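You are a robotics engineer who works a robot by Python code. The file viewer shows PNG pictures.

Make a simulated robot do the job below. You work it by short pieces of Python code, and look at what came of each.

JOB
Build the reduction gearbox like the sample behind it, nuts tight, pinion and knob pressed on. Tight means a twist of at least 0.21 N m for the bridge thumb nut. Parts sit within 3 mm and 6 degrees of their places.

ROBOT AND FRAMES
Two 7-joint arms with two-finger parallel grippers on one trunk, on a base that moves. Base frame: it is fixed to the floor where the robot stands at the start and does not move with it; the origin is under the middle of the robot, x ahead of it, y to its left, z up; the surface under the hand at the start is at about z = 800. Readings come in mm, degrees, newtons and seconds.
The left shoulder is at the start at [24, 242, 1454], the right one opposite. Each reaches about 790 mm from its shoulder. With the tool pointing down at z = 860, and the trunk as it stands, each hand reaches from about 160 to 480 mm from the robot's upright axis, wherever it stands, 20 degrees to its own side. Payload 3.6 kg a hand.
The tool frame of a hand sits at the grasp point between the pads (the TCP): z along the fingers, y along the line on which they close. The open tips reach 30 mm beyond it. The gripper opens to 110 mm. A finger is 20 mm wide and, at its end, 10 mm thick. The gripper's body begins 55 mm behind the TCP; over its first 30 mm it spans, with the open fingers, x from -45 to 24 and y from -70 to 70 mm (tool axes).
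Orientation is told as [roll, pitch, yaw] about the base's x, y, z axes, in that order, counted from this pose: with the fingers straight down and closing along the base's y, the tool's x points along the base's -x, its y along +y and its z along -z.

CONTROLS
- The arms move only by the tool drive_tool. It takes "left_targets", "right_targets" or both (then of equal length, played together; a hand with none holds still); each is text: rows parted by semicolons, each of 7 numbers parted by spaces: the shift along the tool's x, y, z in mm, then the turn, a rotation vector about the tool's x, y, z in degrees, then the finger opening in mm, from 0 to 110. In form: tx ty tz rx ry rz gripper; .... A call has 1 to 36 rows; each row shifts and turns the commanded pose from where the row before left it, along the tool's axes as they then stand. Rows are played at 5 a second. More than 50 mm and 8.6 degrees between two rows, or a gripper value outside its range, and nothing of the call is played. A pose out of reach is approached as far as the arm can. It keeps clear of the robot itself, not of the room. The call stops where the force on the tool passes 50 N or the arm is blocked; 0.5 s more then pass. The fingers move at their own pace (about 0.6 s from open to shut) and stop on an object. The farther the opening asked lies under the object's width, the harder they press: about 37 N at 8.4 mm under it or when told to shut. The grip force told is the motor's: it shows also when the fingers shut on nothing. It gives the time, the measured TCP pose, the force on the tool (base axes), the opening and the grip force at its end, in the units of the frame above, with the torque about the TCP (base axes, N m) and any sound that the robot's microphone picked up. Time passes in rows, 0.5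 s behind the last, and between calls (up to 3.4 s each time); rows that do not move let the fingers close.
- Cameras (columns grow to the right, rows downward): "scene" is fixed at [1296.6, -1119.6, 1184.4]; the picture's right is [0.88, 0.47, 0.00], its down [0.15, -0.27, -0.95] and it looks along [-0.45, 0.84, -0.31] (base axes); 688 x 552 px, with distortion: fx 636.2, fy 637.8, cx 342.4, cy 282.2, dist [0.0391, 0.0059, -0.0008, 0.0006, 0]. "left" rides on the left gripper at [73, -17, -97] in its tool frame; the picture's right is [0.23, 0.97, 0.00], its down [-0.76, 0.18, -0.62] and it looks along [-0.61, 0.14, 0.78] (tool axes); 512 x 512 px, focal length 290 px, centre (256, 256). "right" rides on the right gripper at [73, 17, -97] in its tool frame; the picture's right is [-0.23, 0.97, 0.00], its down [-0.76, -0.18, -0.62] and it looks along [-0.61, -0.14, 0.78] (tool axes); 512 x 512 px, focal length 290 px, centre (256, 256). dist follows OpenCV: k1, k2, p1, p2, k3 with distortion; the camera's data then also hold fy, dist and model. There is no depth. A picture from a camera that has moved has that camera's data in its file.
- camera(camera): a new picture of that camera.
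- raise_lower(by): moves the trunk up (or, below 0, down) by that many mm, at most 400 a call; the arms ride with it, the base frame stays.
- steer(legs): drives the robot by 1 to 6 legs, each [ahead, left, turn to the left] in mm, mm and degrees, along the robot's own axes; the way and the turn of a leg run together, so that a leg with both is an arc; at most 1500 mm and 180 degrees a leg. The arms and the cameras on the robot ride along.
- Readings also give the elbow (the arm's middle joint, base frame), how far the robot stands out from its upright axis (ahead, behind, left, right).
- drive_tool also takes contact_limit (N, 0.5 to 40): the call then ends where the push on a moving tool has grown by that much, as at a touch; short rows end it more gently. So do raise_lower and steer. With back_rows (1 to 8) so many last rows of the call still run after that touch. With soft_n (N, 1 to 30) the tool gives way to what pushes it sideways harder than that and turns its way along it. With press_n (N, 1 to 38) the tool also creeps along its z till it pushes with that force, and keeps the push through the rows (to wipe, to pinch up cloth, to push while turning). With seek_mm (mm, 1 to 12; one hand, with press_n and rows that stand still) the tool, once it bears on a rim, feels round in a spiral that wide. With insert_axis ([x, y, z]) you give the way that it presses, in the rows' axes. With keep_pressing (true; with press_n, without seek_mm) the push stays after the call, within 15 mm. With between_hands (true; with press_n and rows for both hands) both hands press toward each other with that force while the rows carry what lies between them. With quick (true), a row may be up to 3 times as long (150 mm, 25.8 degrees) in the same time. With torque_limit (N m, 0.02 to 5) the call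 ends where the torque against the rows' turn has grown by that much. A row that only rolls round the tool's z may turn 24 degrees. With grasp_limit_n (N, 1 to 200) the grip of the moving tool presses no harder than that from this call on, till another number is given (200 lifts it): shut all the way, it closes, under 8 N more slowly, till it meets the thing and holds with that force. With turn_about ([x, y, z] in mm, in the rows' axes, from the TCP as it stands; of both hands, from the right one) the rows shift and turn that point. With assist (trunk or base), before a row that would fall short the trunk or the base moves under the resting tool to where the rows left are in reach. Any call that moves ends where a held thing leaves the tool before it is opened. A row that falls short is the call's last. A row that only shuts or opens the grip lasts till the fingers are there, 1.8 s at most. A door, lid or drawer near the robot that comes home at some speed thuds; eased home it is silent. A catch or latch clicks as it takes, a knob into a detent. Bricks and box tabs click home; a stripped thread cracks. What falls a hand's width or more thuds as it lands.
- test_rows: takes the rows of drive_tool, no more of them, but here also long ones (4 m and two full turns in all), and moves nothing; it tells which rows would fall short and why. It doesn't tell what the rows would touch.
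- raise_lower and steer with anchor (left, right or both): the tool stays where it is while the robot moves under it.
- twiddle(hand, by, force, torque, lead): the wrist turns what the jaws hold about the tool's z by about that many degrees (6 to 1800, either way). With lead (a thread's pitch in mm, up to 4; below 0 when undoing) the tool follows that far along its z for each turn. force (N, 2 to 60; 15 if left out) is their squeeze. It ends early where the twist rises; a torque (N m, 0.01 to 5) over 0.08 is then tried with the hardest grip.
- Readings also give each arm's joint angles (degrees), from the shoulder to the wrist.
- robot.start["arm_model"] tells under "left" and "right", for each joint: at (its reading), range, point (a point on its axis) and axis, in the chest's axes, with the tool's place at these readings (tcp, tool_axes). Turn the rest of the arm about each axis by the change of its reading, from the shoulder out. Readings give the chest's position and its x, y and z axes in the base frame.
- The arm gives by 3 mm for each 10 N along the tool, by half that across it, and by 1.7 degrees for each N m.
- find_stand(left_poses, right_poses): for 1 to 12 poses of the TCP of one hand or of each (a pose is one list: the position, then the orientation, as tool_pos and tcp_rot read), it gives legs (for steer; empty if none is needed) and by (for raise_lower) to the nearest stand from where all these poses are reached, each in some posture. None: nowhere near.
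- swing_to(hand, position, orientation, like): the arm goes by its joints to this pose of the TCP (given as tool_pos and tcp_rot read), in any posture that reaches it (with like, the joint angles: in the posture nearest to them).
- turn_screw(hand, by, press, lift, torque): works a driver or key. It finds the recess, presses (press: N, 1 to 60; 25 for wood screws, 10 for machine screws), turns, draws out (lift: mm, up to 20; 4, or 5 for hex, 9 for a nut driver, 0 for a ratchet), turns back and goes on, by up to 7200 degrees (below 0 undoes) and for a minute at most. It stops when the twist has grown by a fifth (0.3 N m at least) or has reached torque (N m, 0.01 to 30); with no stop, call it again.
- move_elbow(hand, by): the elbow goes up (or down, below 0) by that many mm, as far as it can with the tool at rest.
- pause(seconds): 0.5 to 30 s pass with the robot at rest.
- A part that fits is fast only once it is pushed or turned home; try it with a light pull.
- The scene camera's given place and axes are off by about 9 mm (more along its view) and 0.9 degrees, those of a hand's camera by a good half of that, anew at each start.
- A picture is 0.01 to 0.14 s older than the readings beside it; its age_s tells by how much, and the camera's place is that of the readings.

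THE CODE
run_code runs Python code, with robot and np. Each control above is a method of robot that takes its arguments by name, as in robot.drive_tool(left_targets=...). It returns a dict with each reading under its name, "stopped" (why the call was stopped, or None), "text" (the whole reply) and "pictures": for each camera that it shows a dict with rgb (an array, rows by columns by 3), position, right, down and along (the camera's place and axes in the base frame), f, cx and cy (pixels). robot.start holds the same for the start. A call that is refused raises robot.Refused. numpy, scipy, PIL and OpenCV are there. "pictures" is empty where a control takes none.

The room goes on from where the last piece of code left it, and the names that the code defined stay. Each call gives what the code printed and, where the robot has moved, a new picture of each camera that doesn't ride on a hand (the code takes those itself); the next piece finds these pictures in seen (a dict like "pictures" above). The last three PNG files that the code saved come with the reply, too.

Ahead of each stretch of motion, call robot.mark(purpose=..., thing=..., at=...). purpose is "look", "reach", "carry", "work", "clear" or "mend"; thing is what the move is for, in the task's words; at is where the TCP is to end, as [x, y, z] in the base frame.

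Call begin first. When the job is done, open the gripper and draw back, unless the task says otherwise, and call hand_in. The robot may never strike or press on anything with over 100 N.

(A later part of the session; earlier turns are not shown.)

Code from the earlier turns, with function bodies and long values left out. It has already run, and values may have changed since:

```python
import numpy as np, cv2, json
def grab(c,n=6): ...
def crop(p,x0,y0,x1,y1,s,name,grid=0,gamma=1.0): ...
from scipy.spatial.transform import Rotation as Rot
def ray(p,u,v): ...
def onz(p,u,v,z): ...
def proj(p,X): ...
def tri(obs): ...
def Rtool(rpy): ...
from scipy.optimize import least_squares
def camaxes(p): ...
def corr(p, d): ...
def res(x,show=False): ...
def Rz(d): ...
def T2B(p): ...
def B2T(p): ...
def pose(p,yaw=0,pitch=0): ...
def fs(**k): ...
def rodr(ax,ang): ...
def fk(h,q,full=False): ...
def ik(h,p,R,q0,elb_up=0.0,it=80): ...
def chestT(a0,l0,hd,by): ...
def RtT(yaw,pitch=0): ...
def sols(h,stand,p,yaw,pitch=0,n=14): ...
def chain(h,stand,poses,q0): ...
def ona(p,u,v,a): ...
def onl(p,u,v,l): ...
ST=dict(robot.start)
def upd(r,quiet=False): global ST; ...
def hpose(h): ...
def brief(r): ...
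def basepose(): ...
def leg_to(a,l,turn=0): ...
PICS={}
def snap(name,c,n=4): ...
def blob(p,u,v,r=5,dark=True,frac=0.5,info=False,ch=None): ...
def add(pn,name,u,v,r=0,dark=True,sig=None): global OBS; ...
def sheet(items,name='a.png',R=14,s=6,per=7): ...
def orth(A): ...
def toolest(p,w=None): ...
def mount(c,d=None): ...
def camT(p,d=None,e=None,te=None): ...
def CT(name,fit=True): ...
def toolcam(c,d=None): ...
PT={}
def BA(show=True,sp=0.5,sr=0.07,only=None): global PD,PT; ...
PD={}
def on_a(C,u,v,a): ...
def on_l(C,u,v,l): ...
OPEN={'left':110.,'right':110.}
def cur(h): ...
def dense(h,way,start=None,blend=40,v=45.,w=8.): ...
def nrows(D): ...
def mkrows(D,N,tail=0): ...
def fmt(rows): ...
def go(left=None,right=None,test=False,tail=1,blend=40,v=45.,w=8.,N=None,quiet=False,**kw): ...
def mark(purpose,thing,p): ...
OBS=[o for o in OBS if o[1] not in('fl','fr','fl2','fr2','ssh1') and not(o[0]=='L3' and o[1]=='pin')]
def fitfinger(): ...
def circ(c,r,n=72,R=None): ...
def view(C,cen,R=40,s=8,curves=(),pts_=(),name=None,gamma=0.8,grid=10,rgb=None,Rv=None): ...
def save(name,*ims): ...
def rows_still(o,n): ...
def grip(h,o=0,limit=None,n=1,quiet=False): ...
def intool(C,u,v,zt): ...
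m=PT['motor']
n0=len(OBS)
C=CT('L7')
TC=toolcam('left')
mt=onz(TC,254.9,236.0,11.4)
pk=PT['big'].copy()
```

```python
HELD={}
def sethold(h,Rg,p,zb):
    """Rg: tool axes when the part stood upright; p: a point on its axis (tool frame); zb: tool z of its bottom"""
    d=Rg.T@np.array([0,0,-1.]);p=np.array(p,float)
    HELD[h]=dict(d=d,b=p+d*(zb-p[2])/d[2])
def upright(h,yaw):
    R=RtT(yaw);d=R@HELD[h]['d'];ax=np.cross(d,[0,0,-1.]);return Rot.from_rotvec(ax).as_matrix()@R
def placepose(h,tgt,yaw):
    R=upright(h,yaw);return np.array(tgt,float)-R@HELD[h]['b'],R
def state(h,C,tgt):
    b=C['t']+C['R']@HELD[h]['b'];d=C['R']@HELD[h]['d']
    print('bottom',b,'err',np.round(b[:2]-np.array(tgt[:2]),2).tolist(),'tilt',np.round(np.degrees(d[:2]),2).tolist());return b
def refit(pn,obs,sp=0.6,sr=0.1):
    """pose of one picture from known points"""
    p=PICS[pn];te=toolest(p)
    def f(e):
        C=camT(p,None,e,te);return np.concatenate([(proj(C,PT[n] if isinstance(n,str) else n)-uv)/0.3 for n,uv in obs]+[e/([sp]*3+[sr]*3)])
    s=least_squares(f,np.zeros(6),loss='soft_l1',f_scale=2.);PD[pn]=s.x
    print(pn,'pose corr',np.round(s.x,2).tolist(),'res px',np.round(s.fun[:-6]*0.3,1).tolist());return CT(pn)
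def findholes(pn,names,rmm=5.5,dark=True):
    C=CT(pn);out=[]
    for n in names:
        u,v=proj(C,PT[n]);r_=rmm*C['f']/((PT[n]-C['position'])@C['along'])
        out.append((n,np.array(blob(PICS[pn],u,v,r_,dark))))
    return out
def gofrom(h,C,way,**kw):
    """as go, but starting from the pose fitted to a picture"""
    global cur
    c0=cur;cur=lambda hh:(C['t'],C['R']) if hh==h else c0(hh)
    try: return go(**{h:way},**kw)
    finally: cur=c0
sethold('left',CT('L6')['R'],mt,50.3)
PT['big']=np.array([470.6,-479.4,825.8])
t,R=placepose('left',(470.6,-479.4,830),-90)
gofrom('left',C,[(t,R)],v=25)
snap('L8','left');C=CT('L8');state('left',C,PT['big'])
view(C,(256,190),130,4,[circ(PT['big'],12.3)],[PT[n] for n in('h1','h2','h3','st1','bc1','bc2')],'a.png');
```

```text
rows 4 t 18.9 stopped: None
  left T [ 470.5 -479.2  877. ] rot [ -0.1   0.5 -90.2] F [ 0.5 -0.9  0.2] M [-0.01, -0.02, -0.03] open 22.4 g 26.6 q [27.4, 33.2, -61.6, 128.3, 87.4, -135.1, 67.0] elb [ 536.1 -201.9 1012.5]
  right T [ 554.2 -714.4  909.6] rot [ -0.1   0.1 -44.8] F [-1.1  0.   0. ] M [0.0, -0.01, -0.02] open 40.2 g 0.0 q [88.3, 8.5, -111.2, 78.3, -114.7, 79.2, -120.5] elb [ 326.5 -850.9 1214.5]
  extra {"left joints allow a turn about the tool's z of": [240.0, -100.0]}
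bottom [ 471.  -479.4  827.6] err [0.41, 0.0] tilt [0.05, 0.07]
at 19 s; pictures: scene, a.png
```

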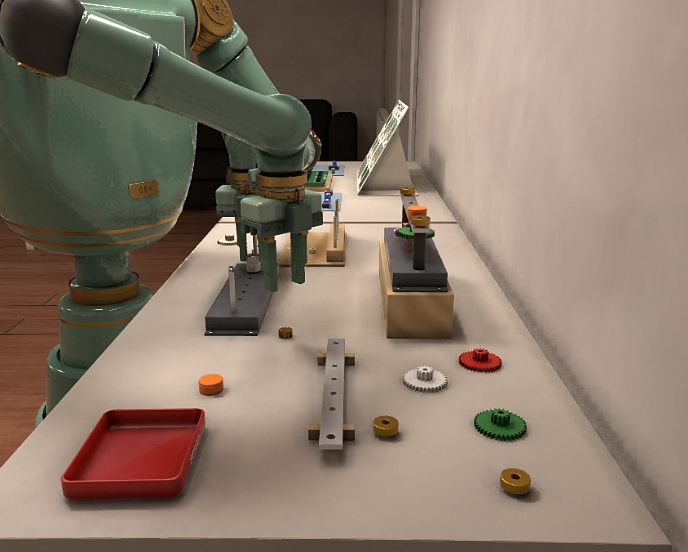

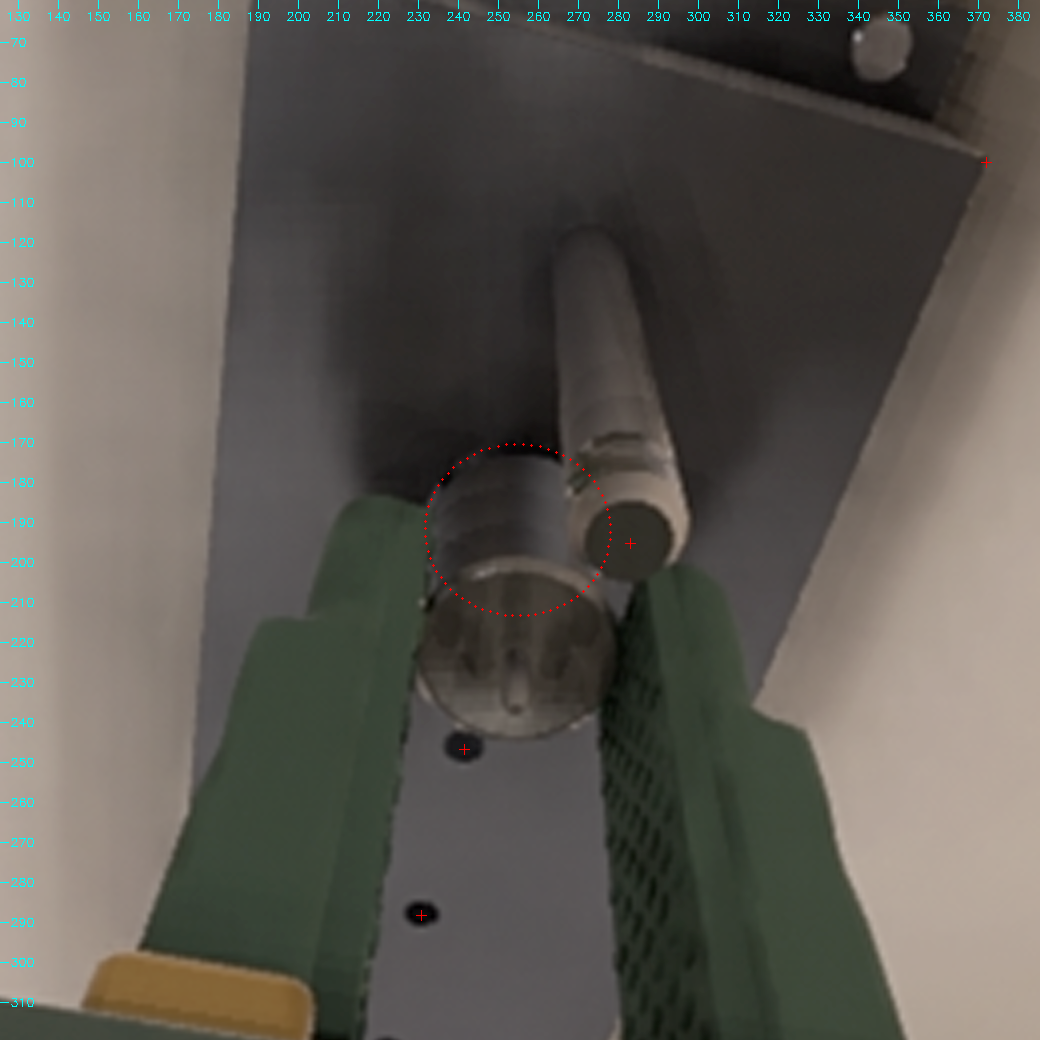

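```python
add('L8','h1',241.2,246.3,5.5);add('L8','h2',230.8,287.8,7);add('L8','st1',282.6,194.7,13.5)
C=refit('L8',[(o[1],np.array(o[2:4])) for o in OBS if o[0]=='L8']);b=state('left',C,PT['big'])
def down(h,dist,step=4,dxy=(0,0),R=None,o=None,**kw):
    R=cur(h)[1] if R is None else R;n=int(np.ceil(abs(dist)/step));o=OPEN[h] if o is None else o
    rows=[]
    if np.hypot(*dxy)>1e-6: rows.append(list(R.T@np.array([dxy[0],dxy[1],0]))+[0,0,0,o])
    rows+=[list(R.T@np.array([0,0,-dist/n]))+[0,0,0,o]]*n
    r=robot.drive_tool(**{h+'_targets':fmt(rows)},**kw);OPEN[h]=o;return upd(r)
e=PT['big'][:2]-b[:2]
r=down('left',26,3,dxy=e if np.hypot(*e)>0.4 else (0,0),contact_limit=8);print(r['text'][:300])
snap('L9','left');C=CT('L9');state('left',C,PT['big'])
view(C,(256,220),100,5,[circ(PT['big'],12.3)],[PT[n] for n in('h1','h2','h3','st1','bc1','bc2')],'a.png');
```

```text
L8 pose corr [-0.09, 0.25, 0.25, -0.15, -0.06, 0.06] res px [0.2, 0.4, 0.0, 0.1, -0.1, -0.2]
bottom [ 471.  -479.3  827.9] err [0.37, 0.12] tilt [0.12, -0.07]
t 21.5 stopped: stopped in row 9 (left hand): the force on the tool changed by as much as was asked; the commanded pose now lies on the row's line, as far along as the tool got
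  left T [ 470.6 -477.4  856.6] rot [ -0.1   0.4 -90.4] F [ 0.1 -0.5  1.9] M [-0.03, -0.03, 0.01] open 22.3 g 26.9 q [23.4, 32.3, -60.1, 125.2, 80.3, -130.6, 60.3] elb [ 519.8 -198.3 1003.4]
  right T [ 553.9 -714.1  909.7] rot [ -0.1   0.1 -44.8] F [-0.3 -0.8  0.1] M [0.04, -0.02, 0.01] open 40.2 g 0.1 q [88.2, 8.4, -111.3, 78.1, -114.7, 79.1, -120.6] elb [ 326.5 -850.9 1214.5]
  extra {"left joints allow a turn about the tool's z of": [230.0, -140.0], 'stopped in row 9 (left hand)': "the force on the tool changed by as much as was asked; the commanded pose now lies on the row's line, as far along as the tool got"}
t: 21.5
left_tool_pos: [634.9, -215.1, 856.6]
left_tcp_rot: [-0.1, 0.4, -63.7]
left_wrist_force: [0.3, -0.4, 1.9]
left_torque: [-0.01, -0.04, 0.01]
left_opening: 22.3
left_grasp_force: 26.9
left_joint angles: [23.4, 32.3, -60.1, 125.2, 80.3, -130.6, 60.3]
left_elbow: [553.5, 56.4, 1003.4]
right_tool
bottom [ 470.6 -478.4  806. ] err [-0.01, 0.96] tilt [0.04, -0.08]
at 21 s; pictures: scene, a.png
```

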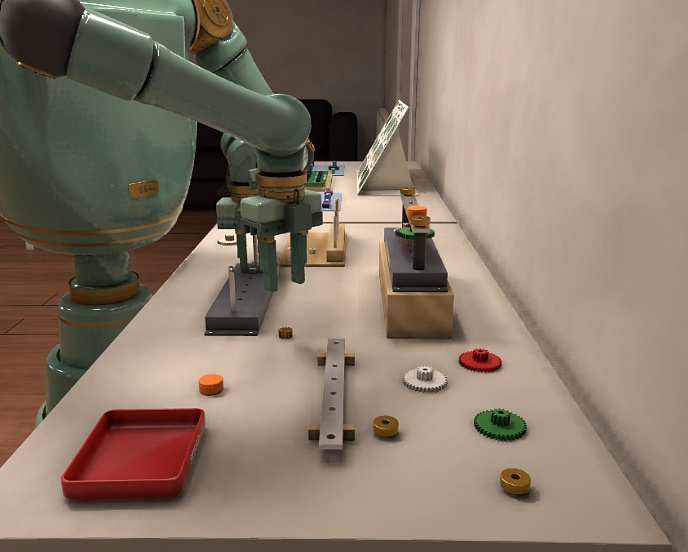

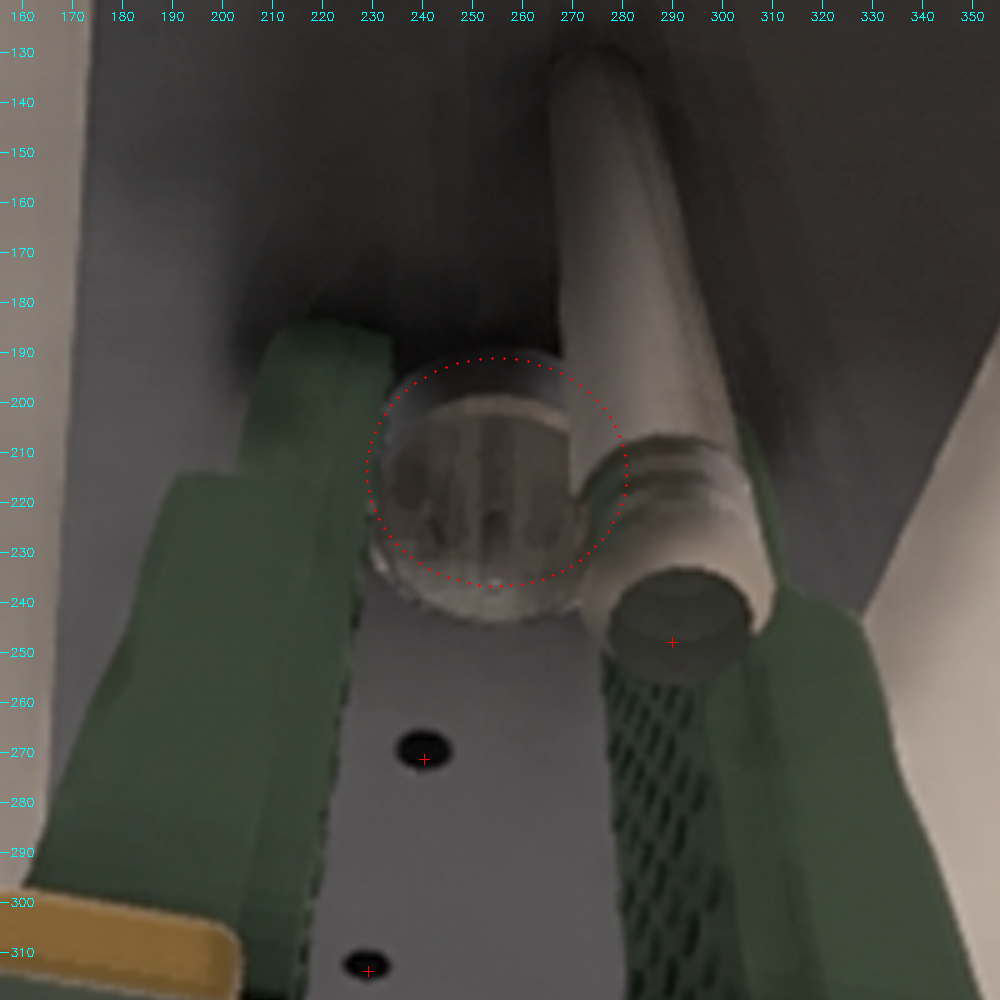

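```python
add('L9','h1',240.2,269.6,8);add('L9','h2',228.8,312.5,7);add('L9','st1',291.5,245,sig=0.8)
C1=CT('L1');C0_=CT('L0');C2=CT('L2');S=CT('S0')
save('a.png',view(C1,(430,245),82,6,Rv=55))
save('b.png',view(C2,(470,80),42,8,Rv=25),view(S,(336,225),12,8,Rv=35))
for nm,C,uv in[('brass foot',C1,(454.3,227)),('brass foot',C0_,(170,291.8)),('s1 foot',C1,(355,254.5)),('s1 foot',C2,(467.5,78)),('s4 foot',C0_,(208.8,285.3)),('s2 foot',C0_,(133,298.2))]:
    print(nm,onz(C,*uv,825))
print(tri([(C1,454.3,227),(C0_,170,291.8)]),tri([(C1,491.5,264),(S,336.3,199)]),tri([(C1,370,288.5),(S,335,215.5)]))
```

```text
brass foot [ 620.6 -200.9  825. ]
brass foot [ 619.8 -208.   825. ]
s1 foot [ 621.  -323.5  825. ]
s1 foot [ 617.2 -320.6  825. ]
s4 foot [ 619.9 -146.5  825. ]
s2 foot [ 620.2 -269.3  825. ]
(array([ 614.9, -204.2,  831.1]), [0.32, 0.32]) (array([ 615. , -203.8,  903.5]), [1.0, 1.0]) (array([ 616.1, -323.7,  894.6]), [0.33, 0.33])
at 21 s; pictures: a.png, b.png
```

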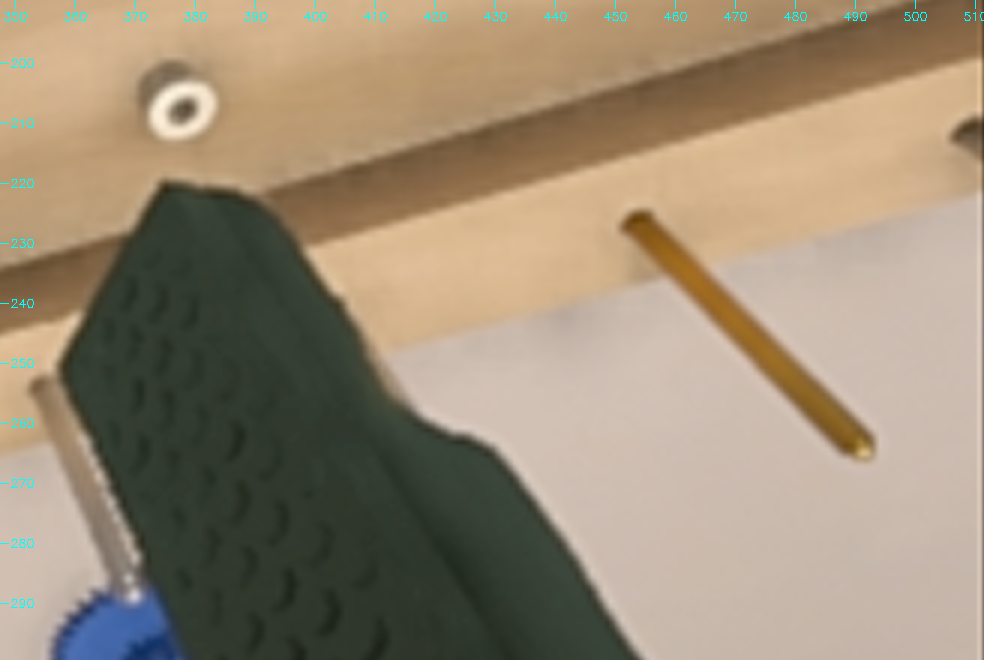

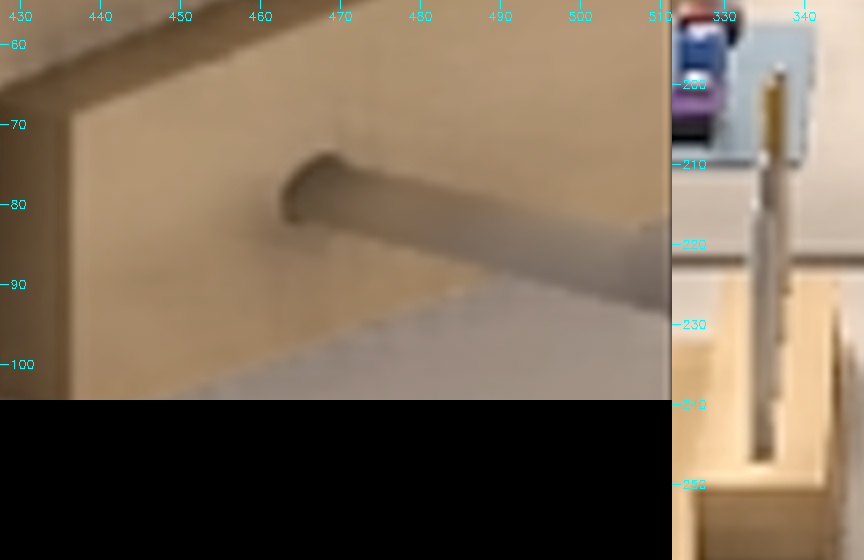

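```python
mark('clear','motor',(470.6,-478.5,945))
grip('left',33,quiet=True)
mark('reach','pinion',(552.8,-712.5,834))
t,R=cur('left')
go(left=[((t[0],t[1],950),R,33),((540,-420,960),-90,26),((615,-324,945),-90,20)],right=[((552.8,-712.5,860),-45,34),((552.8,-712.5,834),-45,32)],blend=30)
snap('L10','left');snap('R5','right');C=CT('R5');m=PT['pin'];print(C['t'],'pin in tool',C['R'].T@(m-C['t']))
save('a.png',view(C,m,60,5,[circ(m,10.3),circ((m[0],m[1],801),10.3)],[m]),view(CT('L10'),(256,170),75,4,[],[(615,-324,895),(615,-324,831)]))
crop(PICS['L10'],0,0,512,400,2,'b.png',20);
```

```text
rows 9 t 24.6 stopped: None
  left T [ 615.1 -323.7  945. ] rot [ -0.1  -0.1 -89.8] F [-0.4  0.4 -0.7] M [0.01, 0.0, -0.02] open 20.2 g 0.0 q [10.6, 70.7, -24.8, 132.6, 98.4, -109.0, 27.4] elb [ 547.   -39.7 1150.4]
  right T [ 553.  -712.2  834. ] rot [  0.    0.1 -44.8] F [-0.1 -0.4  0.4] M [0.0, 0.01, 0.02] open 32.2 g 0.1 q [79.2, 5.0, -113.5, 68.3, -116.6, 72.3, -121.4] elb [ 328.2 -828.7 1163.2]
  extra {"left joints allow a turn about the tool's z of": [200.0, -140.0], "right joints allow a turn about the tool's z of": [310.0, -50.0]}
[ 552.4 -711.4  833.8] pin in tool [-1.  -0.5 20.8]
at 25 s; pictures: scene, a.png, b.png
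```

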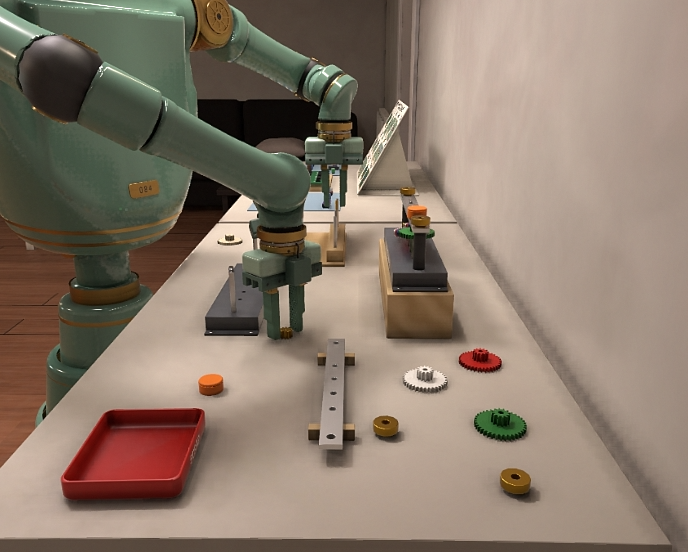

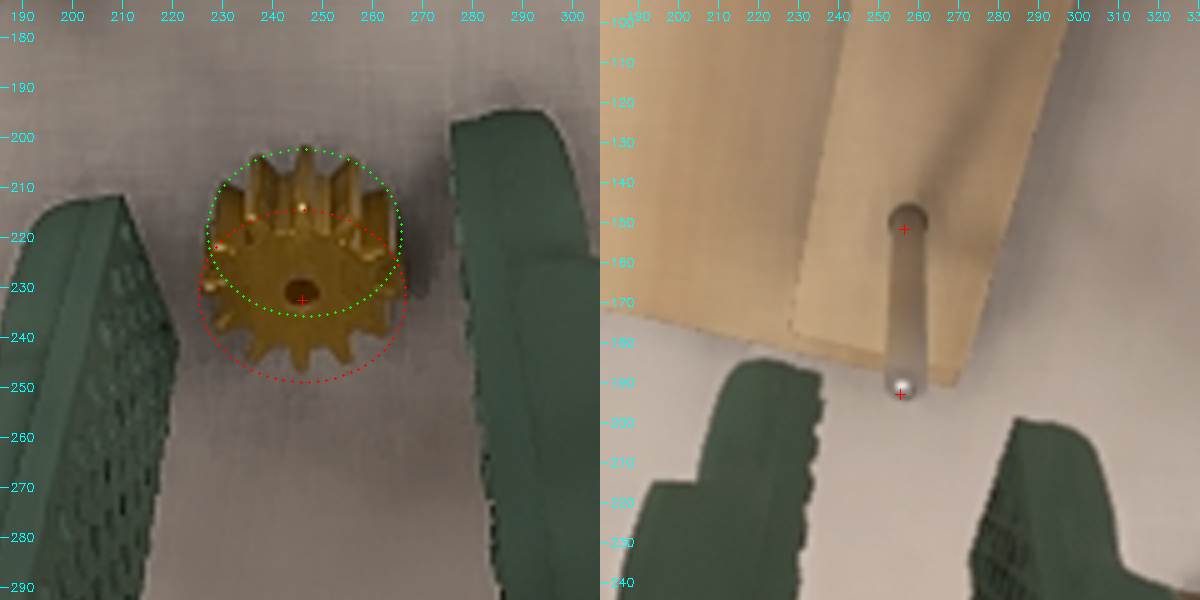

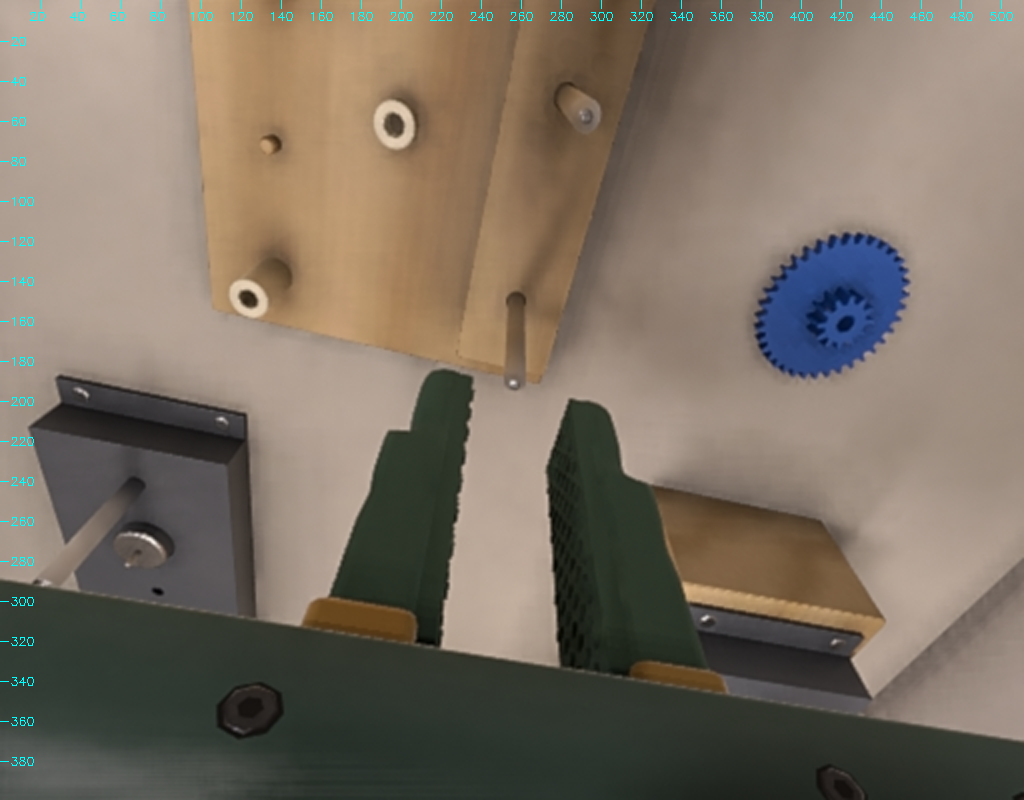

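```python
add('R5','pin',245.9,231.2,6)
grip('right',0,200)
snap('R6','right')
if 15<ST['right_opening']<23:
    mark('carry','pinion',(470.6,-479.4,868))
    go(right=[((550,-705,895),-45),((480,-520,903),-45),((470.6,-479.4,900),-45)],blend=40)
    snap('R7','right');snap('L11','left');C=CT('R7')
    save('a.png',view(CT('R6'),(246,228),30,10),view(C,(246,210),50,6,[circ((470.6,-479.4,833.8),11.8)],[(470.6,-479.4,844.6)]))
    crop(PICS['R7'],0,0,512,400,2,'b.png',20)
```

```text
t 25.2 stopped: None
  left T [ 615.1 -323.9  945. ] rot [  0.   -0.1 -89.8] F [ 0.6  0.  -0.6] M [-0.01, 0.0, -0.04] open 20.2 g 0.0 q [10.6, 70.7, -24.9, 132.6, 98.4, -109.1, 27.4] elb [ 549.5  -43.2 1154.5]
  right T [ 553.2 -712.2  833.7] rot [  0.    0.1 -44.8] F [-0.7 -0.3  0.4] M [-0.0, -0.01, 0.01] open 15.9 g 36.4 q [79.1, 4.9, -113.5, 68.0, -116.5, 72.3, -121.5] elb [ 327.6 -827.4 1164.6]
  extra {"right joints allow a turn about the tool's z of": [310.0, -50.0]}
rows 9 t 27.4 stopped: None
  left T [ 615. -324.  945.] rot [ -0.1  -0.1 -89.8] F [-0.   0.6 -0.6] M [-0.02, -0.01, 0.03] open 20.2 g 0.2 q [10.6, 70.6, -24.9, 132.5, 98.3, -109.1, 27.4] elb [ 551.   -40.3 1150.4]
  right T [ 472.2 -481.2  901.1] rot [  0.1   0.  -45.4] F [-0.1  0.2  0.3] M [0.01, 0.03, 0.01] open 15.9 g 36.9 q [82.9, -14.3, -112.2, 91.2, -127.3, 84.7, -83.6] elb [ 374.7 -737.4 1185.9]
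  extra {"right joints allow a turn about the tool's z of": [280.0, -90.0]}
at 27 s; pictures: scene, a.png, b.png
```

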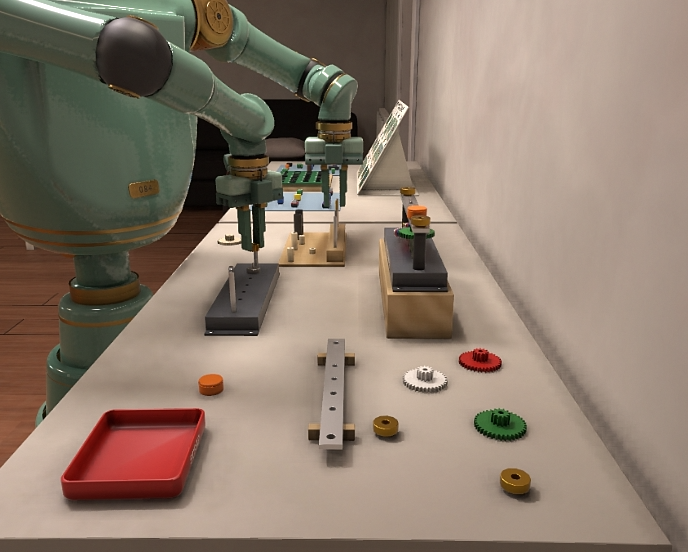

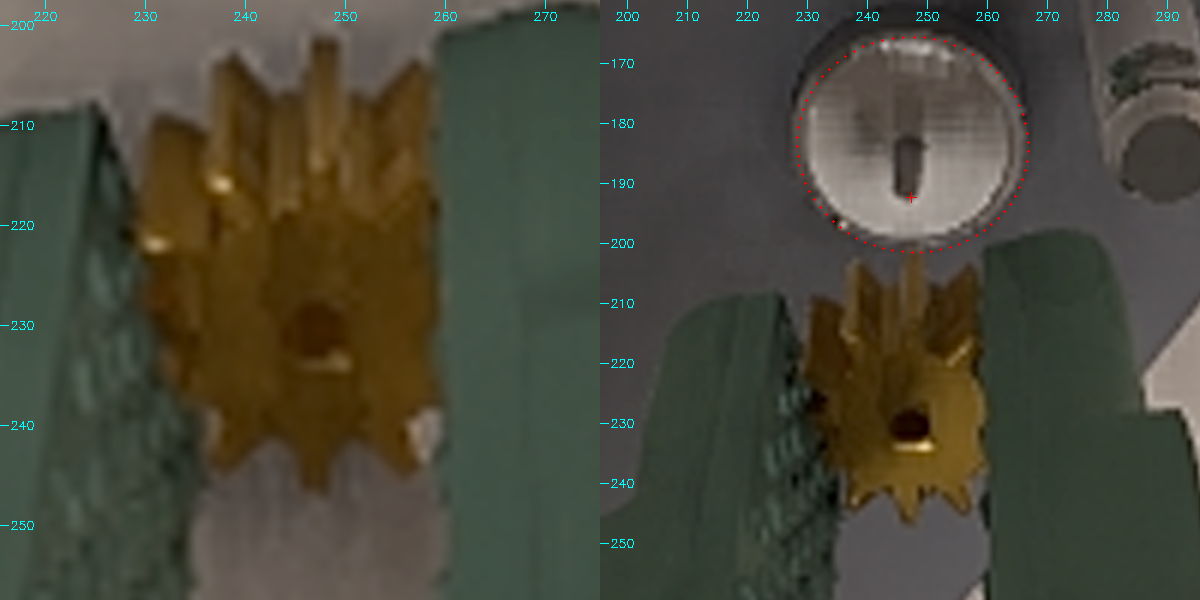

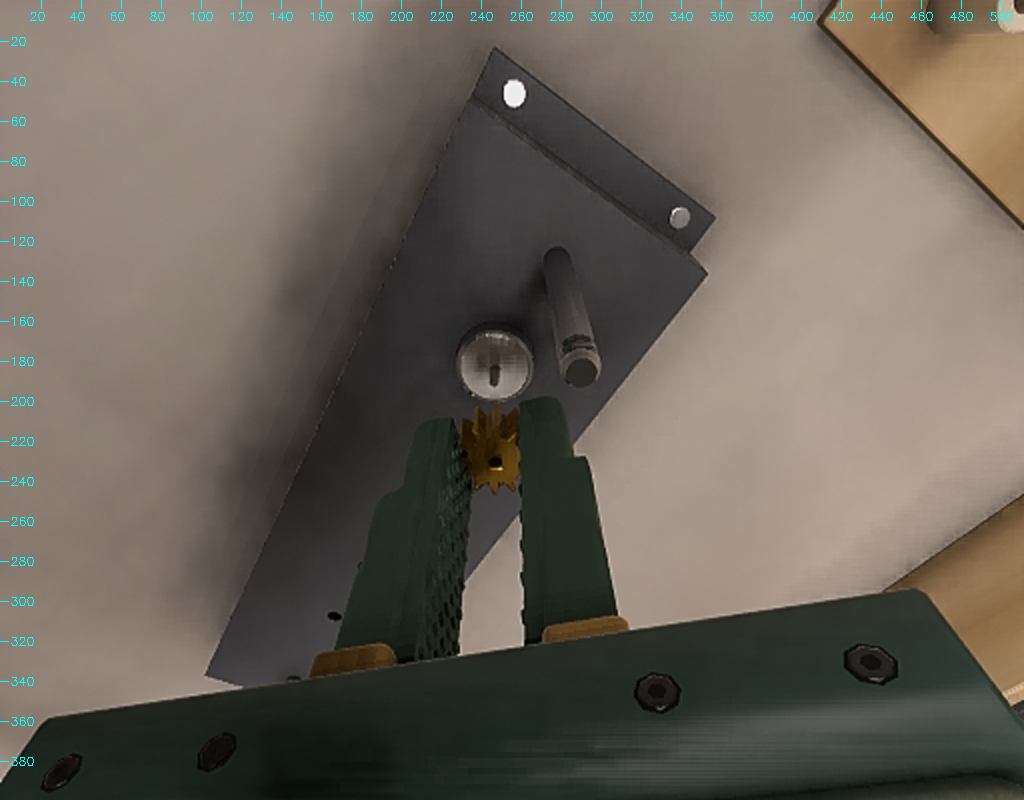

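```python
n0=len(OBS)
add('R7','st1',290.3,185.6,9.5);add('R7','bc2',353.8,136.3);add('R7','h3',167,307.5,5);add('R7','bc3',102.3,337);add('R7','mtip',246.7,190.6,sig=0.4)
add('L10','mtip',63.3,282,sig=0.6);add('L10','h1',78.7,295.3,5);add('L10','sp3',197.3,62,8);add('L10','sp1',124.3,149,7);add('L10','blue',422.7,161.5,7);add('L10','bc1',14.5,213);add('L10','bc2',113.7,231.5)
add('L10','s1top',256.3,191,sig=0.5);add('L1','s1top',369.8,288.3)
sheet(OBS[n0:],'b.png',per=7,s=6)
for WC in(0,1,0.5): BA(WC==0.5,only=['mtip','pin','big','st1','st2','h1','h2','h3','h4','sp1','sp3','blue','s1top'])
C=CT('R7');TC=toolcam('right')
u,v=blob(PICS['R7'],247.2,230.5,5.5);print(u,v,blob(PICS['R6'],247.2,230.5,4.5))
C6=CT('R6');zt=C6['t'][2]-PT['pin'][2];print('zt',zt);pb=onz(TC,247.2,230.8,zt);print(pb)
print('mtip from R7',onz(C,246.7,190.6,844.4), 'motor top',onz(C,247.3,182.7,833.8))
```

```text
cost 279.0 {'left': [0.97, 0.59, 10.07, 0.23, -0.17, -0.58], 'right': [4.23, -3.56, -4.41, -0.44, 0.18, 0.23], 'scene': [-0.02, 3.06, 0.49, -0.68, 0.48, 0.35]}
cost 276.9 {'left': [0.5, 0.79, 10.47, 0.33, -0.01, -0.59], 'right': [4.0, -3.24, -4.82, -0.34, 0.27, 0.24], 'scene': [1.06, 4.32, -0.36, -0.65, 0.43, 0.25]}
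cost 272.0 {'left': [0.73, 0.69, 10.27, 0.28, -0.09, -0.59], 'right': [4.12, -3.41, -4.62, -0.39, 0.22, 0.23], 'scene': [0.52, 3.71, 0.07, -0.66, 0.46, 0.3]}
S0 rms 0.19 [] 
L0 rms 0.04 [] [-0.24, 0.14, -0.14, 0.02, 0.02, -0.01]
R0 rms 0.17 [] [-0.07, -0.06, 0.29, -0.05, -0.01, -0.02]
L1 rms 0.22 [] [-0.05, 0.08, 0.34, 0.01, 0.0, -0.02]
R1 rms 0.16 [] [-0.11, 0.08, 0.03, 0.0, 0.01, 0.01]
L2 rms 0.20 [] [-0.27, 0.05, -0.13, 0.01, 0.03, 0.01]
R2 rms 0.14 [] [0.22, 0.15, -0.46, 0.03, 0.01, 0.04]
L3 rms 0.13 [] [0.05, 0.06, -0.11, 0.02, -0.01, -0.02]
R3 rms 0.15 [] [0.23, 0.19, 0.4, -0.03, -0.04, -0.04]
L4 rms 0.14 [] [-0.58, -0.14, 0.02, -0.0, 0.01, -0.0]
R4 rms 0.24 [] [-0.38, -0.17, -0.29, 0.0, -0.0, -0.03]
L5 rms 0.15 [] [0.49, 0.21, -0.07, 0.0, -0.0, 0.0]
L7 rms 0.16 [] [-0.05, 0.02, -0.09, -0.01, 0.01, -0.02]
L8 rms 0.10 [] [-0.14, 0.33, 0.2, -0.05, -0.0, 0.0]
L9 rms 0.17 [] [-0.01, -0.62, 0.21, 0.01, -0.01, 0.02]
R5 rms 0.05 [] [0.29, -0.24, 0.23, -0.0, -0.0, 0.0]
R7 rms 8.28 [('h3', [13.3, -22.5]), ('bc3', [-1.4, 0.9])] [0.89, 0.42, -1.22, 0.06, -0.01, 0.01]
L10 rms 0.19 [] [-0.1, -0.66, 0.43, -0.02, 0.01, 0.0]
tool [ 0.3 -0.2  0.3  1.4  0.2 -1.  -0.7  0.2  0.1  0.2 -0.9  1.   0.4  0.4  0.4 -2.8  0.4  0.7  0.1 -0.5 -0.4 -0.9 -0.2 -0.  -0.7  0.9 -0.4 -0.2]
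big [ 470.2 -479.1  826. ]; h1 [ 470.6 -515.4  825.6]; h2 [ 470.6 -551.5  825.6]; h3 [ 470.5 -587.5  826.3]; h4 [ 470.6 -623.2  826.1]; st2 [ 471.2 -679.2  898.1]; st1 [ 470.6 -444.4  898.4]; pin [ 552.7 -712.3  812.6]; sp1 [ 525.4 -344.2  833.8]; sp3 [ 565.8 -284.2  816. ]; blue [ 739.  -306.1  818.3]; mtip [ 470.5 -477.9  843.8]; s1top [ 615.  -323.8  894.8]; 
246.98910973976274 230.4411619785687 (246.91557770394974, 230.58471760797343)
zt 20.875586429103237
[-0.2  0.3 20.9]
mtip from R7 [ 470.4 -477.6  844.4] motor top [ 470.5 -477.5  833.8]
at 27 s; pictures: b.png
```

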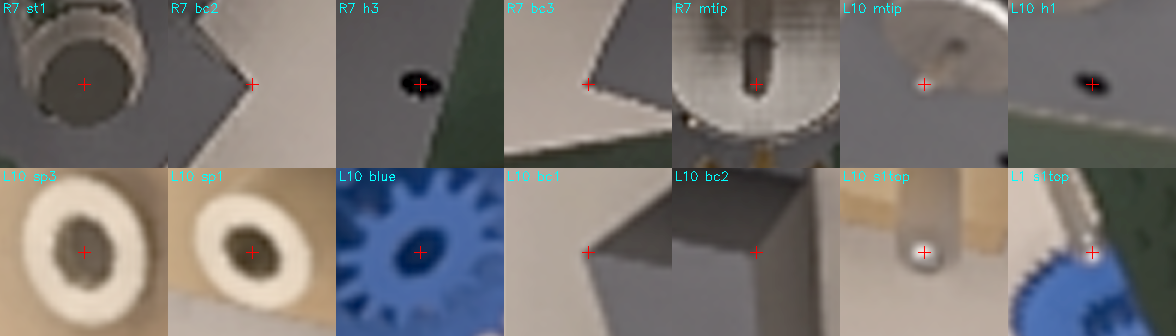

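```python
OBS=[o for o in OBS if not(o[0]=='R7' and o[1]=='h3')];add('R7','h4',167,307.5,5);PD.pop('R7')
WC=0.5;BA(True,only=['mtip','pin','big','st1','st2','h1','h2','h3','h4','sp1','sp3','blue','s1top'])
C=CT('R7');TC=toolcam('right');C6=CT('R6');zt=C6['t'][2]-PT['pin'][2];pb=onz(TC,247.1,230.8,zt);print(pb)
print('mtip from R7',onz(C,246.7,190.6,844.4), 'motor top',onz(C,247.3,182.7,833.8))
```

```text
cost 28.0 {'left': [0.61, 0.85, 10.56, 0.37, -0.04, -0.58], 'right': [4.35, -3.4, -4.94, -0.4, 0.15, 0.18], 'scene': [0.59, 3.5, -0.26, -0.7, 0.46, 0.29]}
S0 rms 0.15 [] 
L0 rms 0.04 [] [-0.26, 0.2, -0.12, 0.02, 0.02, -0.01]
R0 rms 0.10 [] [0.08, 0.04, -0.09, 0.01, 0.0, -0.01]
L1 rms 0.23 [] [0.01, -0.11, 0.19, 0.01, 0.0, -0.01]
R1 rms 0.16 [] [-0.11, 0.08, 0.01, 0.0, 0.01, 0.01]
L2 rms 0.15 [] [-0.05, 0.18, -0.14, 0.01, 0.01, -0.01]
R2 rms 0.15 [] [0.26, 0.14, -0.4, 0.03, -0.0, 0.04]
L3 rms 0.15 [] [0.02, -0.09, 0.04, -0.01, -0.0, -0.02]
R3 rms 0.14 [] [0.39, 0.24, 0.45, -0.02, -0.05, -0.03]
L4 rms 0.14 [] [-0.58, -0.16, 0.03, -0.0, 0.01, -0.0]
R4 rms 0.12 [] [-0.35, -0.24, -0.31, 0.01, 0.02, -0.01]
L5 rms 0.16 [] [0.49, 0.28, -0.11, 0.0, -0.0, 0.0]
L7 rms 0.12 [] [-0.04, -0.19, -0.43, 0.03, 0.01, -0.01]
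L8 rms 0.07 [] [-0.15, 0.31, 0.05, -0.03, -0.01, 0.01]
L9 rms 0.22 [] [-0.03, -0.52, 0.07, 0.01, -0.02, 0.03]
R5 rms 0.04 [] [0.17, -0.2, 0.17, -0.0, -0.0, 0.0]
R7 rms 0.07 [] [0.16, 0.49, 0.09, -0.02, 0.01, -0.02]
L10 rms 0.17 [] [-0.03, -0.47, 0.55, -0.03, 0.02, 0.01]
tool [-0.1 -0.4 -0.1  1.4  0.5 -0.9 -0.5  0.4  0.5 -0.1 -0.5  0.7  0.1  0.6  0.  -2.6  0.3  0.6  0.3 -0.4 -0.3 -0.8 -0.1 -0.1 -0.5  0.7 -0.6 -0.1]
big [ 470.3 -479.1  825.4]; h1 [ 470.6 -515.5  825. ]; h2 [ 470.7 -551.6  825.1]; h3 [ 470.7 -587.3  825.4]; h4 [ 470.7 -623.2  825.4]; st2 [ 471.1 -679.3  898. ]; st1 [ 470.7 -444.9  897.7]; pin [ 552.8 -712.5  812.1]; sp1 [ 525.4 -344.1  833.3]; sp3 [ 565.8 -284.1  815.3]; blue [ 739.  -305.8  818.3]; mtip [ 470.2 -478.9  842.7]; s1top [ 615.1 -323.8  894.3]; 
[-0.5  0.2 21.4]
mtip from R7 [ 469.9 -478.2  844.4] motor top [ 470.  -478.1  833.8]
at 27 s; pictures: none, as the robot has not moved
```

```python
sethold('right',C6['R'],pb,zt+12)
MT=np.array([470.2,-478.9,843.5])
t,R=placepose('right',(MT[0],MT[1],848),-45)
gofrom('right',C,[(t,R)],v=15)
snap('R8','right');C=CT('R8');state('right',C,MT)
save('a.png',view(C,(275,180),95,5,[circ((MT[0],MT[1],833.3),11.8)],[PT[n] for n in('h1','h2','h3','st1','bc1','bc2')]))
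```

```text
rows 4 t 28.6 stopped: None
  left T [ 615.1 -323.8  945. ] rot [ -0.1  -0.1 -89.8] F [0.4 0.4 0.6] M [-0.01, -0.0, -0.01] open 20.2 g 0.1 q [10.6, 70.6, -24.9, 132.5, 98.3, -109.1, 27.4] elb [ 551.   -40.3 1150.4]
  right T [ 469.  -476.1  881.8] rot [  0.    0.1 -44.8] F [0.1 0.6 0.1] M [0.01, -0.02, 0.02] open 15.9 g 37.4 q [80.6, -15.2, -114.2, 89.1, -128.3, 82.9, -83.6] elb [ 374.9 -730.1 1177.5]
  extra {"right joints allow a turn about the tool's z of": [280.0, -90.0]}
bottom [ 469.8 -477.3  848.5] err [-0.45, 1.6] tilt [-0.01, -0.08]
at 29 s; pictures: scene, a.png
```

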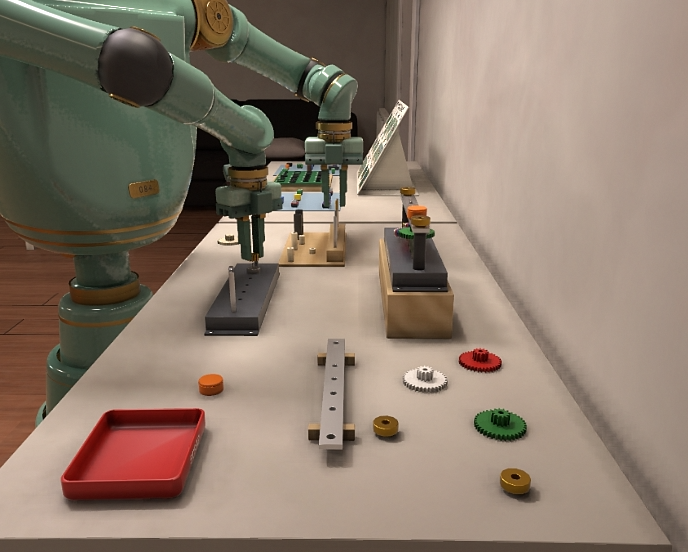

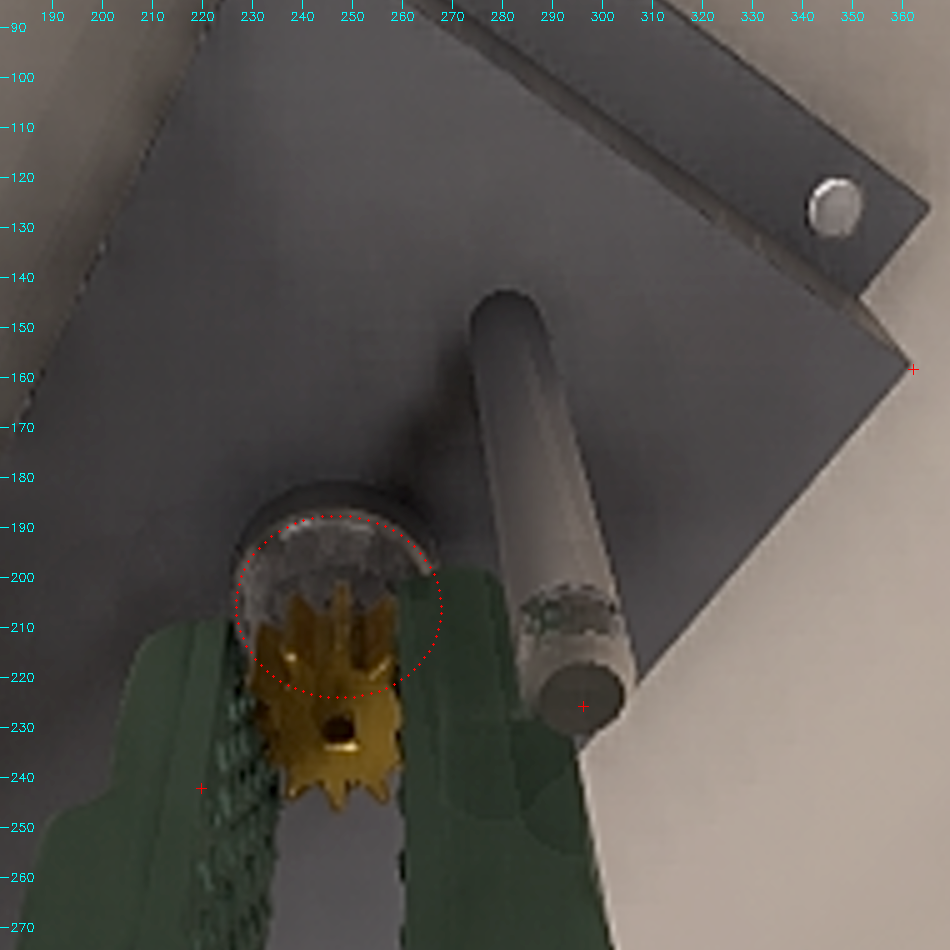

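```python
n0=len(OBS)
add('R7','scA',256.8,46.5,10,False);add('R7','scB',339.7,108,7.5,False);add('L7','scA',233.7,33,9,False);add('L7','scB',330.8,62.3,8.5,False)
add('L1','scA',238.3,147.7,5,False);add('L1','scB',257.7,193,4.5,False)
add('R8','scB',346.6,126,8,False);add('R8','st1',295.8,224.3);add('R8','bc2',361.8,157.7)
u,v=proj(C,tri([(CT(o[0]),o[2],o[3]) for o in OBS if o[1]=='scA'])[0]);add('R8','scA',u,v,11,False)
sheet(OBS[n0:],'b.png',per=5,s=7)
BA(True,only=['mtip','big','st1','scA','scB'])
C=CT('R8');C6=CT('R6');TC=toolcam('right');zt=C6['t'][2]-812.3;pb=onz(TC,247.1,230.8,zt);sethold('right',C6['R'],pb,zt+12)
MT=np.array([PT['mtip'][0],PT['mtip'][1],843.5]);b=state('right',C,MT)
save('a.png',view(C,(247,205),30,12,[circ((MT[0],MT[1],833),11.8)]),view(CT('R7'),(247,183),25,12,[circ((MT[0],MT[1],833),11.8)],[MT]))
```

```text
cost 39.7 {'left': [0.64, 0.87, 10.6, 0.38, -0.05, -0.61], 'right': [4.28, -3.36, -4.98, -0.4, 0.17, 0.21], 'scene': [0.53, 3.81, -0.24, -0.68, 0.46, 0.27]}
S0 rms 0.15 [] 
L0 rms 0.05 [] [-0.29, 0.18, -0.13, 0.02, 0.02, -0.02]
R0 rms 0.09 [] [0.03, 0.04, -0.12, -0.0, 0.01, 0.0]
L1 rms 0.30 [] [0.02, -0.01, 0.25, 0.02, 0.01, -0.01]
R1 rms 0.17 [] [-0.19, 0.1, -0.05, 0.0, 0.02, 0.02]
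L2 rms 0.15 [] [-0.03, 0.28, -0.17, 0.02, 0.0, -0.01]
R2 rms 0.15 [] [0.18, 0.13, -0.44, 0.02, 0.01, 0.04]
L3 rms 0.16 [] [0.04, -0.07, 0.04, -0.01, -0.0, -0.02]
R3 rms 0.14 [] [0.32, 0.2, 0.46, -0.03, -0.05, -0.02]
L4 rms 0.14 [] [-0.6, -0.15, 0.02, -0.0, 0.01, -0.0]
R4 rms 0.11 [] [-0.36, -0.23, -0.31, 0.01, 0.02, -0.01]
L5 rms 0.15 [] [0.47, 0.26, -0.1, 0.0, -0.0, 0.0]
L7 rms 0.16 [] [-0.02, -0.24, -0.66, -0.0, 0.03, 0.01]
L8 rms 0.07 [] [-0.17, 0.3, 0.03, -0.03, -0.01, 0.01]
L9 rms 0.23 [] [-0.05, -0.54, 0.06, 0.02, -0.02, 0.02]
R5 rms 0.04 [] [0.19, -0.16, 0.16, -0.0, -0.0, 0.0]
R7 rms 0.23 [] [0.1, 0.61, 0.31, 0.0, -0.02, -0.02]
L10 rms 0.19 [] [-0.1, -0.39, 0.56, -0.03, 0.02, 0.01]
R8 rms 0.19 [] [0.42, -0.31, 0.08, -0.01, -0.01, -0.03]
tool [-0.1 -0.5 -0.1  1.3  0.5 -0.8 -0.4  0.5  0.6 -0.  -0.4  0.7  0.   0.5 -0.  -2.8  0.3  0.5  0.3 -0.4 -0.3 -0.7 -0.  -0.1 -0.5  0.7 -0.6 -0.2]
big [ 470.2 -479.   825.5]; st1 [ 470.7 -444.8  897.9]; mtip [ 470.3 -478.8  842.8]; scA [ 440.3 -418.4  803.4]; scB [ 501.2 -417.6  796.1]; 
bottom [ 470.1 -477.5  848.8] err [-0.16, 1.31] tilt [-0.0, -0.08]
at 29 s; pictures: b.png, a.png
```

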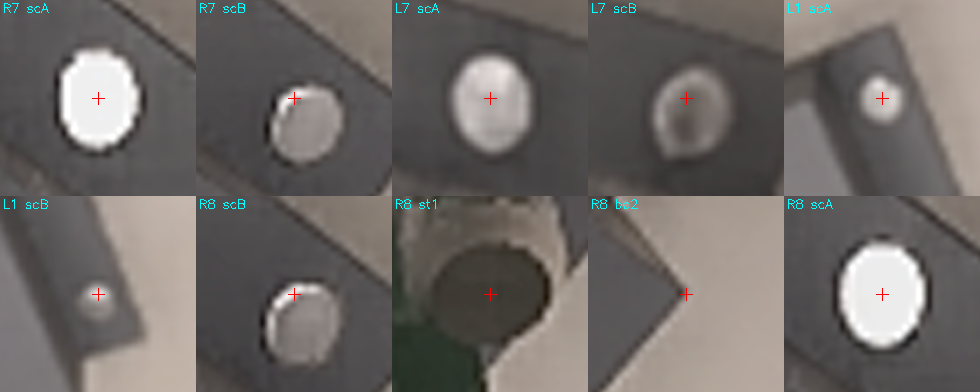

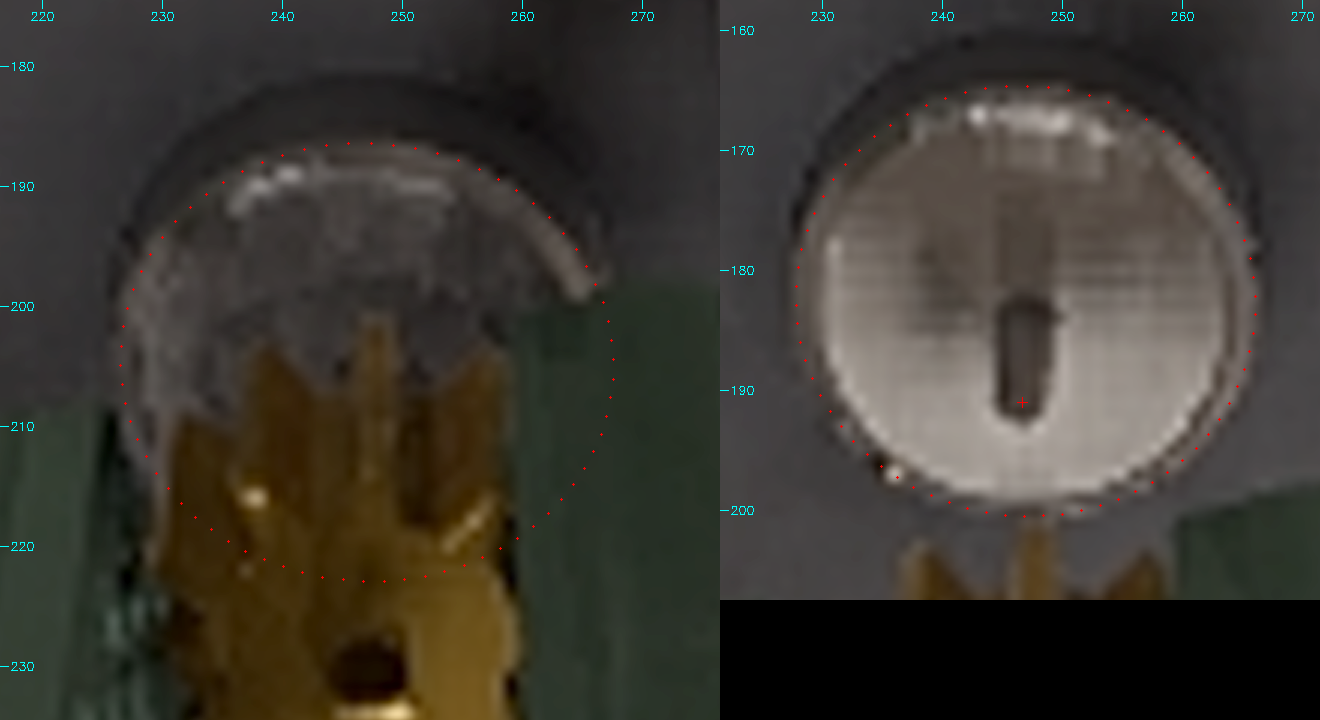

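```python
OBS=[o for o in OBS if o[1]!='scB'];BA(False)
C=CT('R8');MT=np.array([PT['mtip'][0],PT['mtip'][1],843.5]);b=state('right',C,MT)
mark('work','pinion',(470.3,-478.8,867))
r=down('right',14,2,dxy=MT[:2]-b[:2],contact_limit=5)
snap('R9','right');C=CT('R9');state('right',C,MT)
save('a.png',view(C,(275,200),60,8,[circ((MT[0],MT[1],833),11.8)],[PT[n] for n in('h1','h2','h3','st1','bc1','bc2')]))
```

```text
cost 29.7 {'left': [0.62, 0.78, 10.58, 0.35, -0.05, -0.58], 'right': [4.31, -3.3, -4.99, -0.38, 0.16, 0.19], 'scene': [0.47, 3.49, -0.3, -0.7, 0.46, 0.3]}
bottom [ 470.1 -477.4  848.8] err [-0.11, 1.45] tilt [0.0, -0.07]
t 30.4 stopped: None
  left T [ 615.1 -323.8  945. ] rot [ -0.1  -0.1 -89.8] F [0.5 0.2 0.4] M [-0.02, 0.0, 0.0] open 20.2 g 0.1 q [10.6, 70.6, -24.9, 132.5, 98.3, -109.1, 27.4] elb [ 551.   -40.3 1150.4]
  right T [ 470.3 -479.   868.3] rot [  0.1   0.1 -44.8] F [ 0.6 -1.2  3. ] M [-0.04, -0.1, 0.01] open 15.9 g 36.7 q [79.0, -15.3, -115.5, 87.7, -129.0, 81.6, -83.5] elb [ 372.5 -726.2 1167.9]
  extra {"right joints allow a turn about the tool's z of": [280.0, -90.0], 'heard': 'snap'}
bottom [ 470.2 -478.9  834.9] err [0.04, -0.11] tilt [0.06, 0.02]
at 30 s; pictures: scene, a.png
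```

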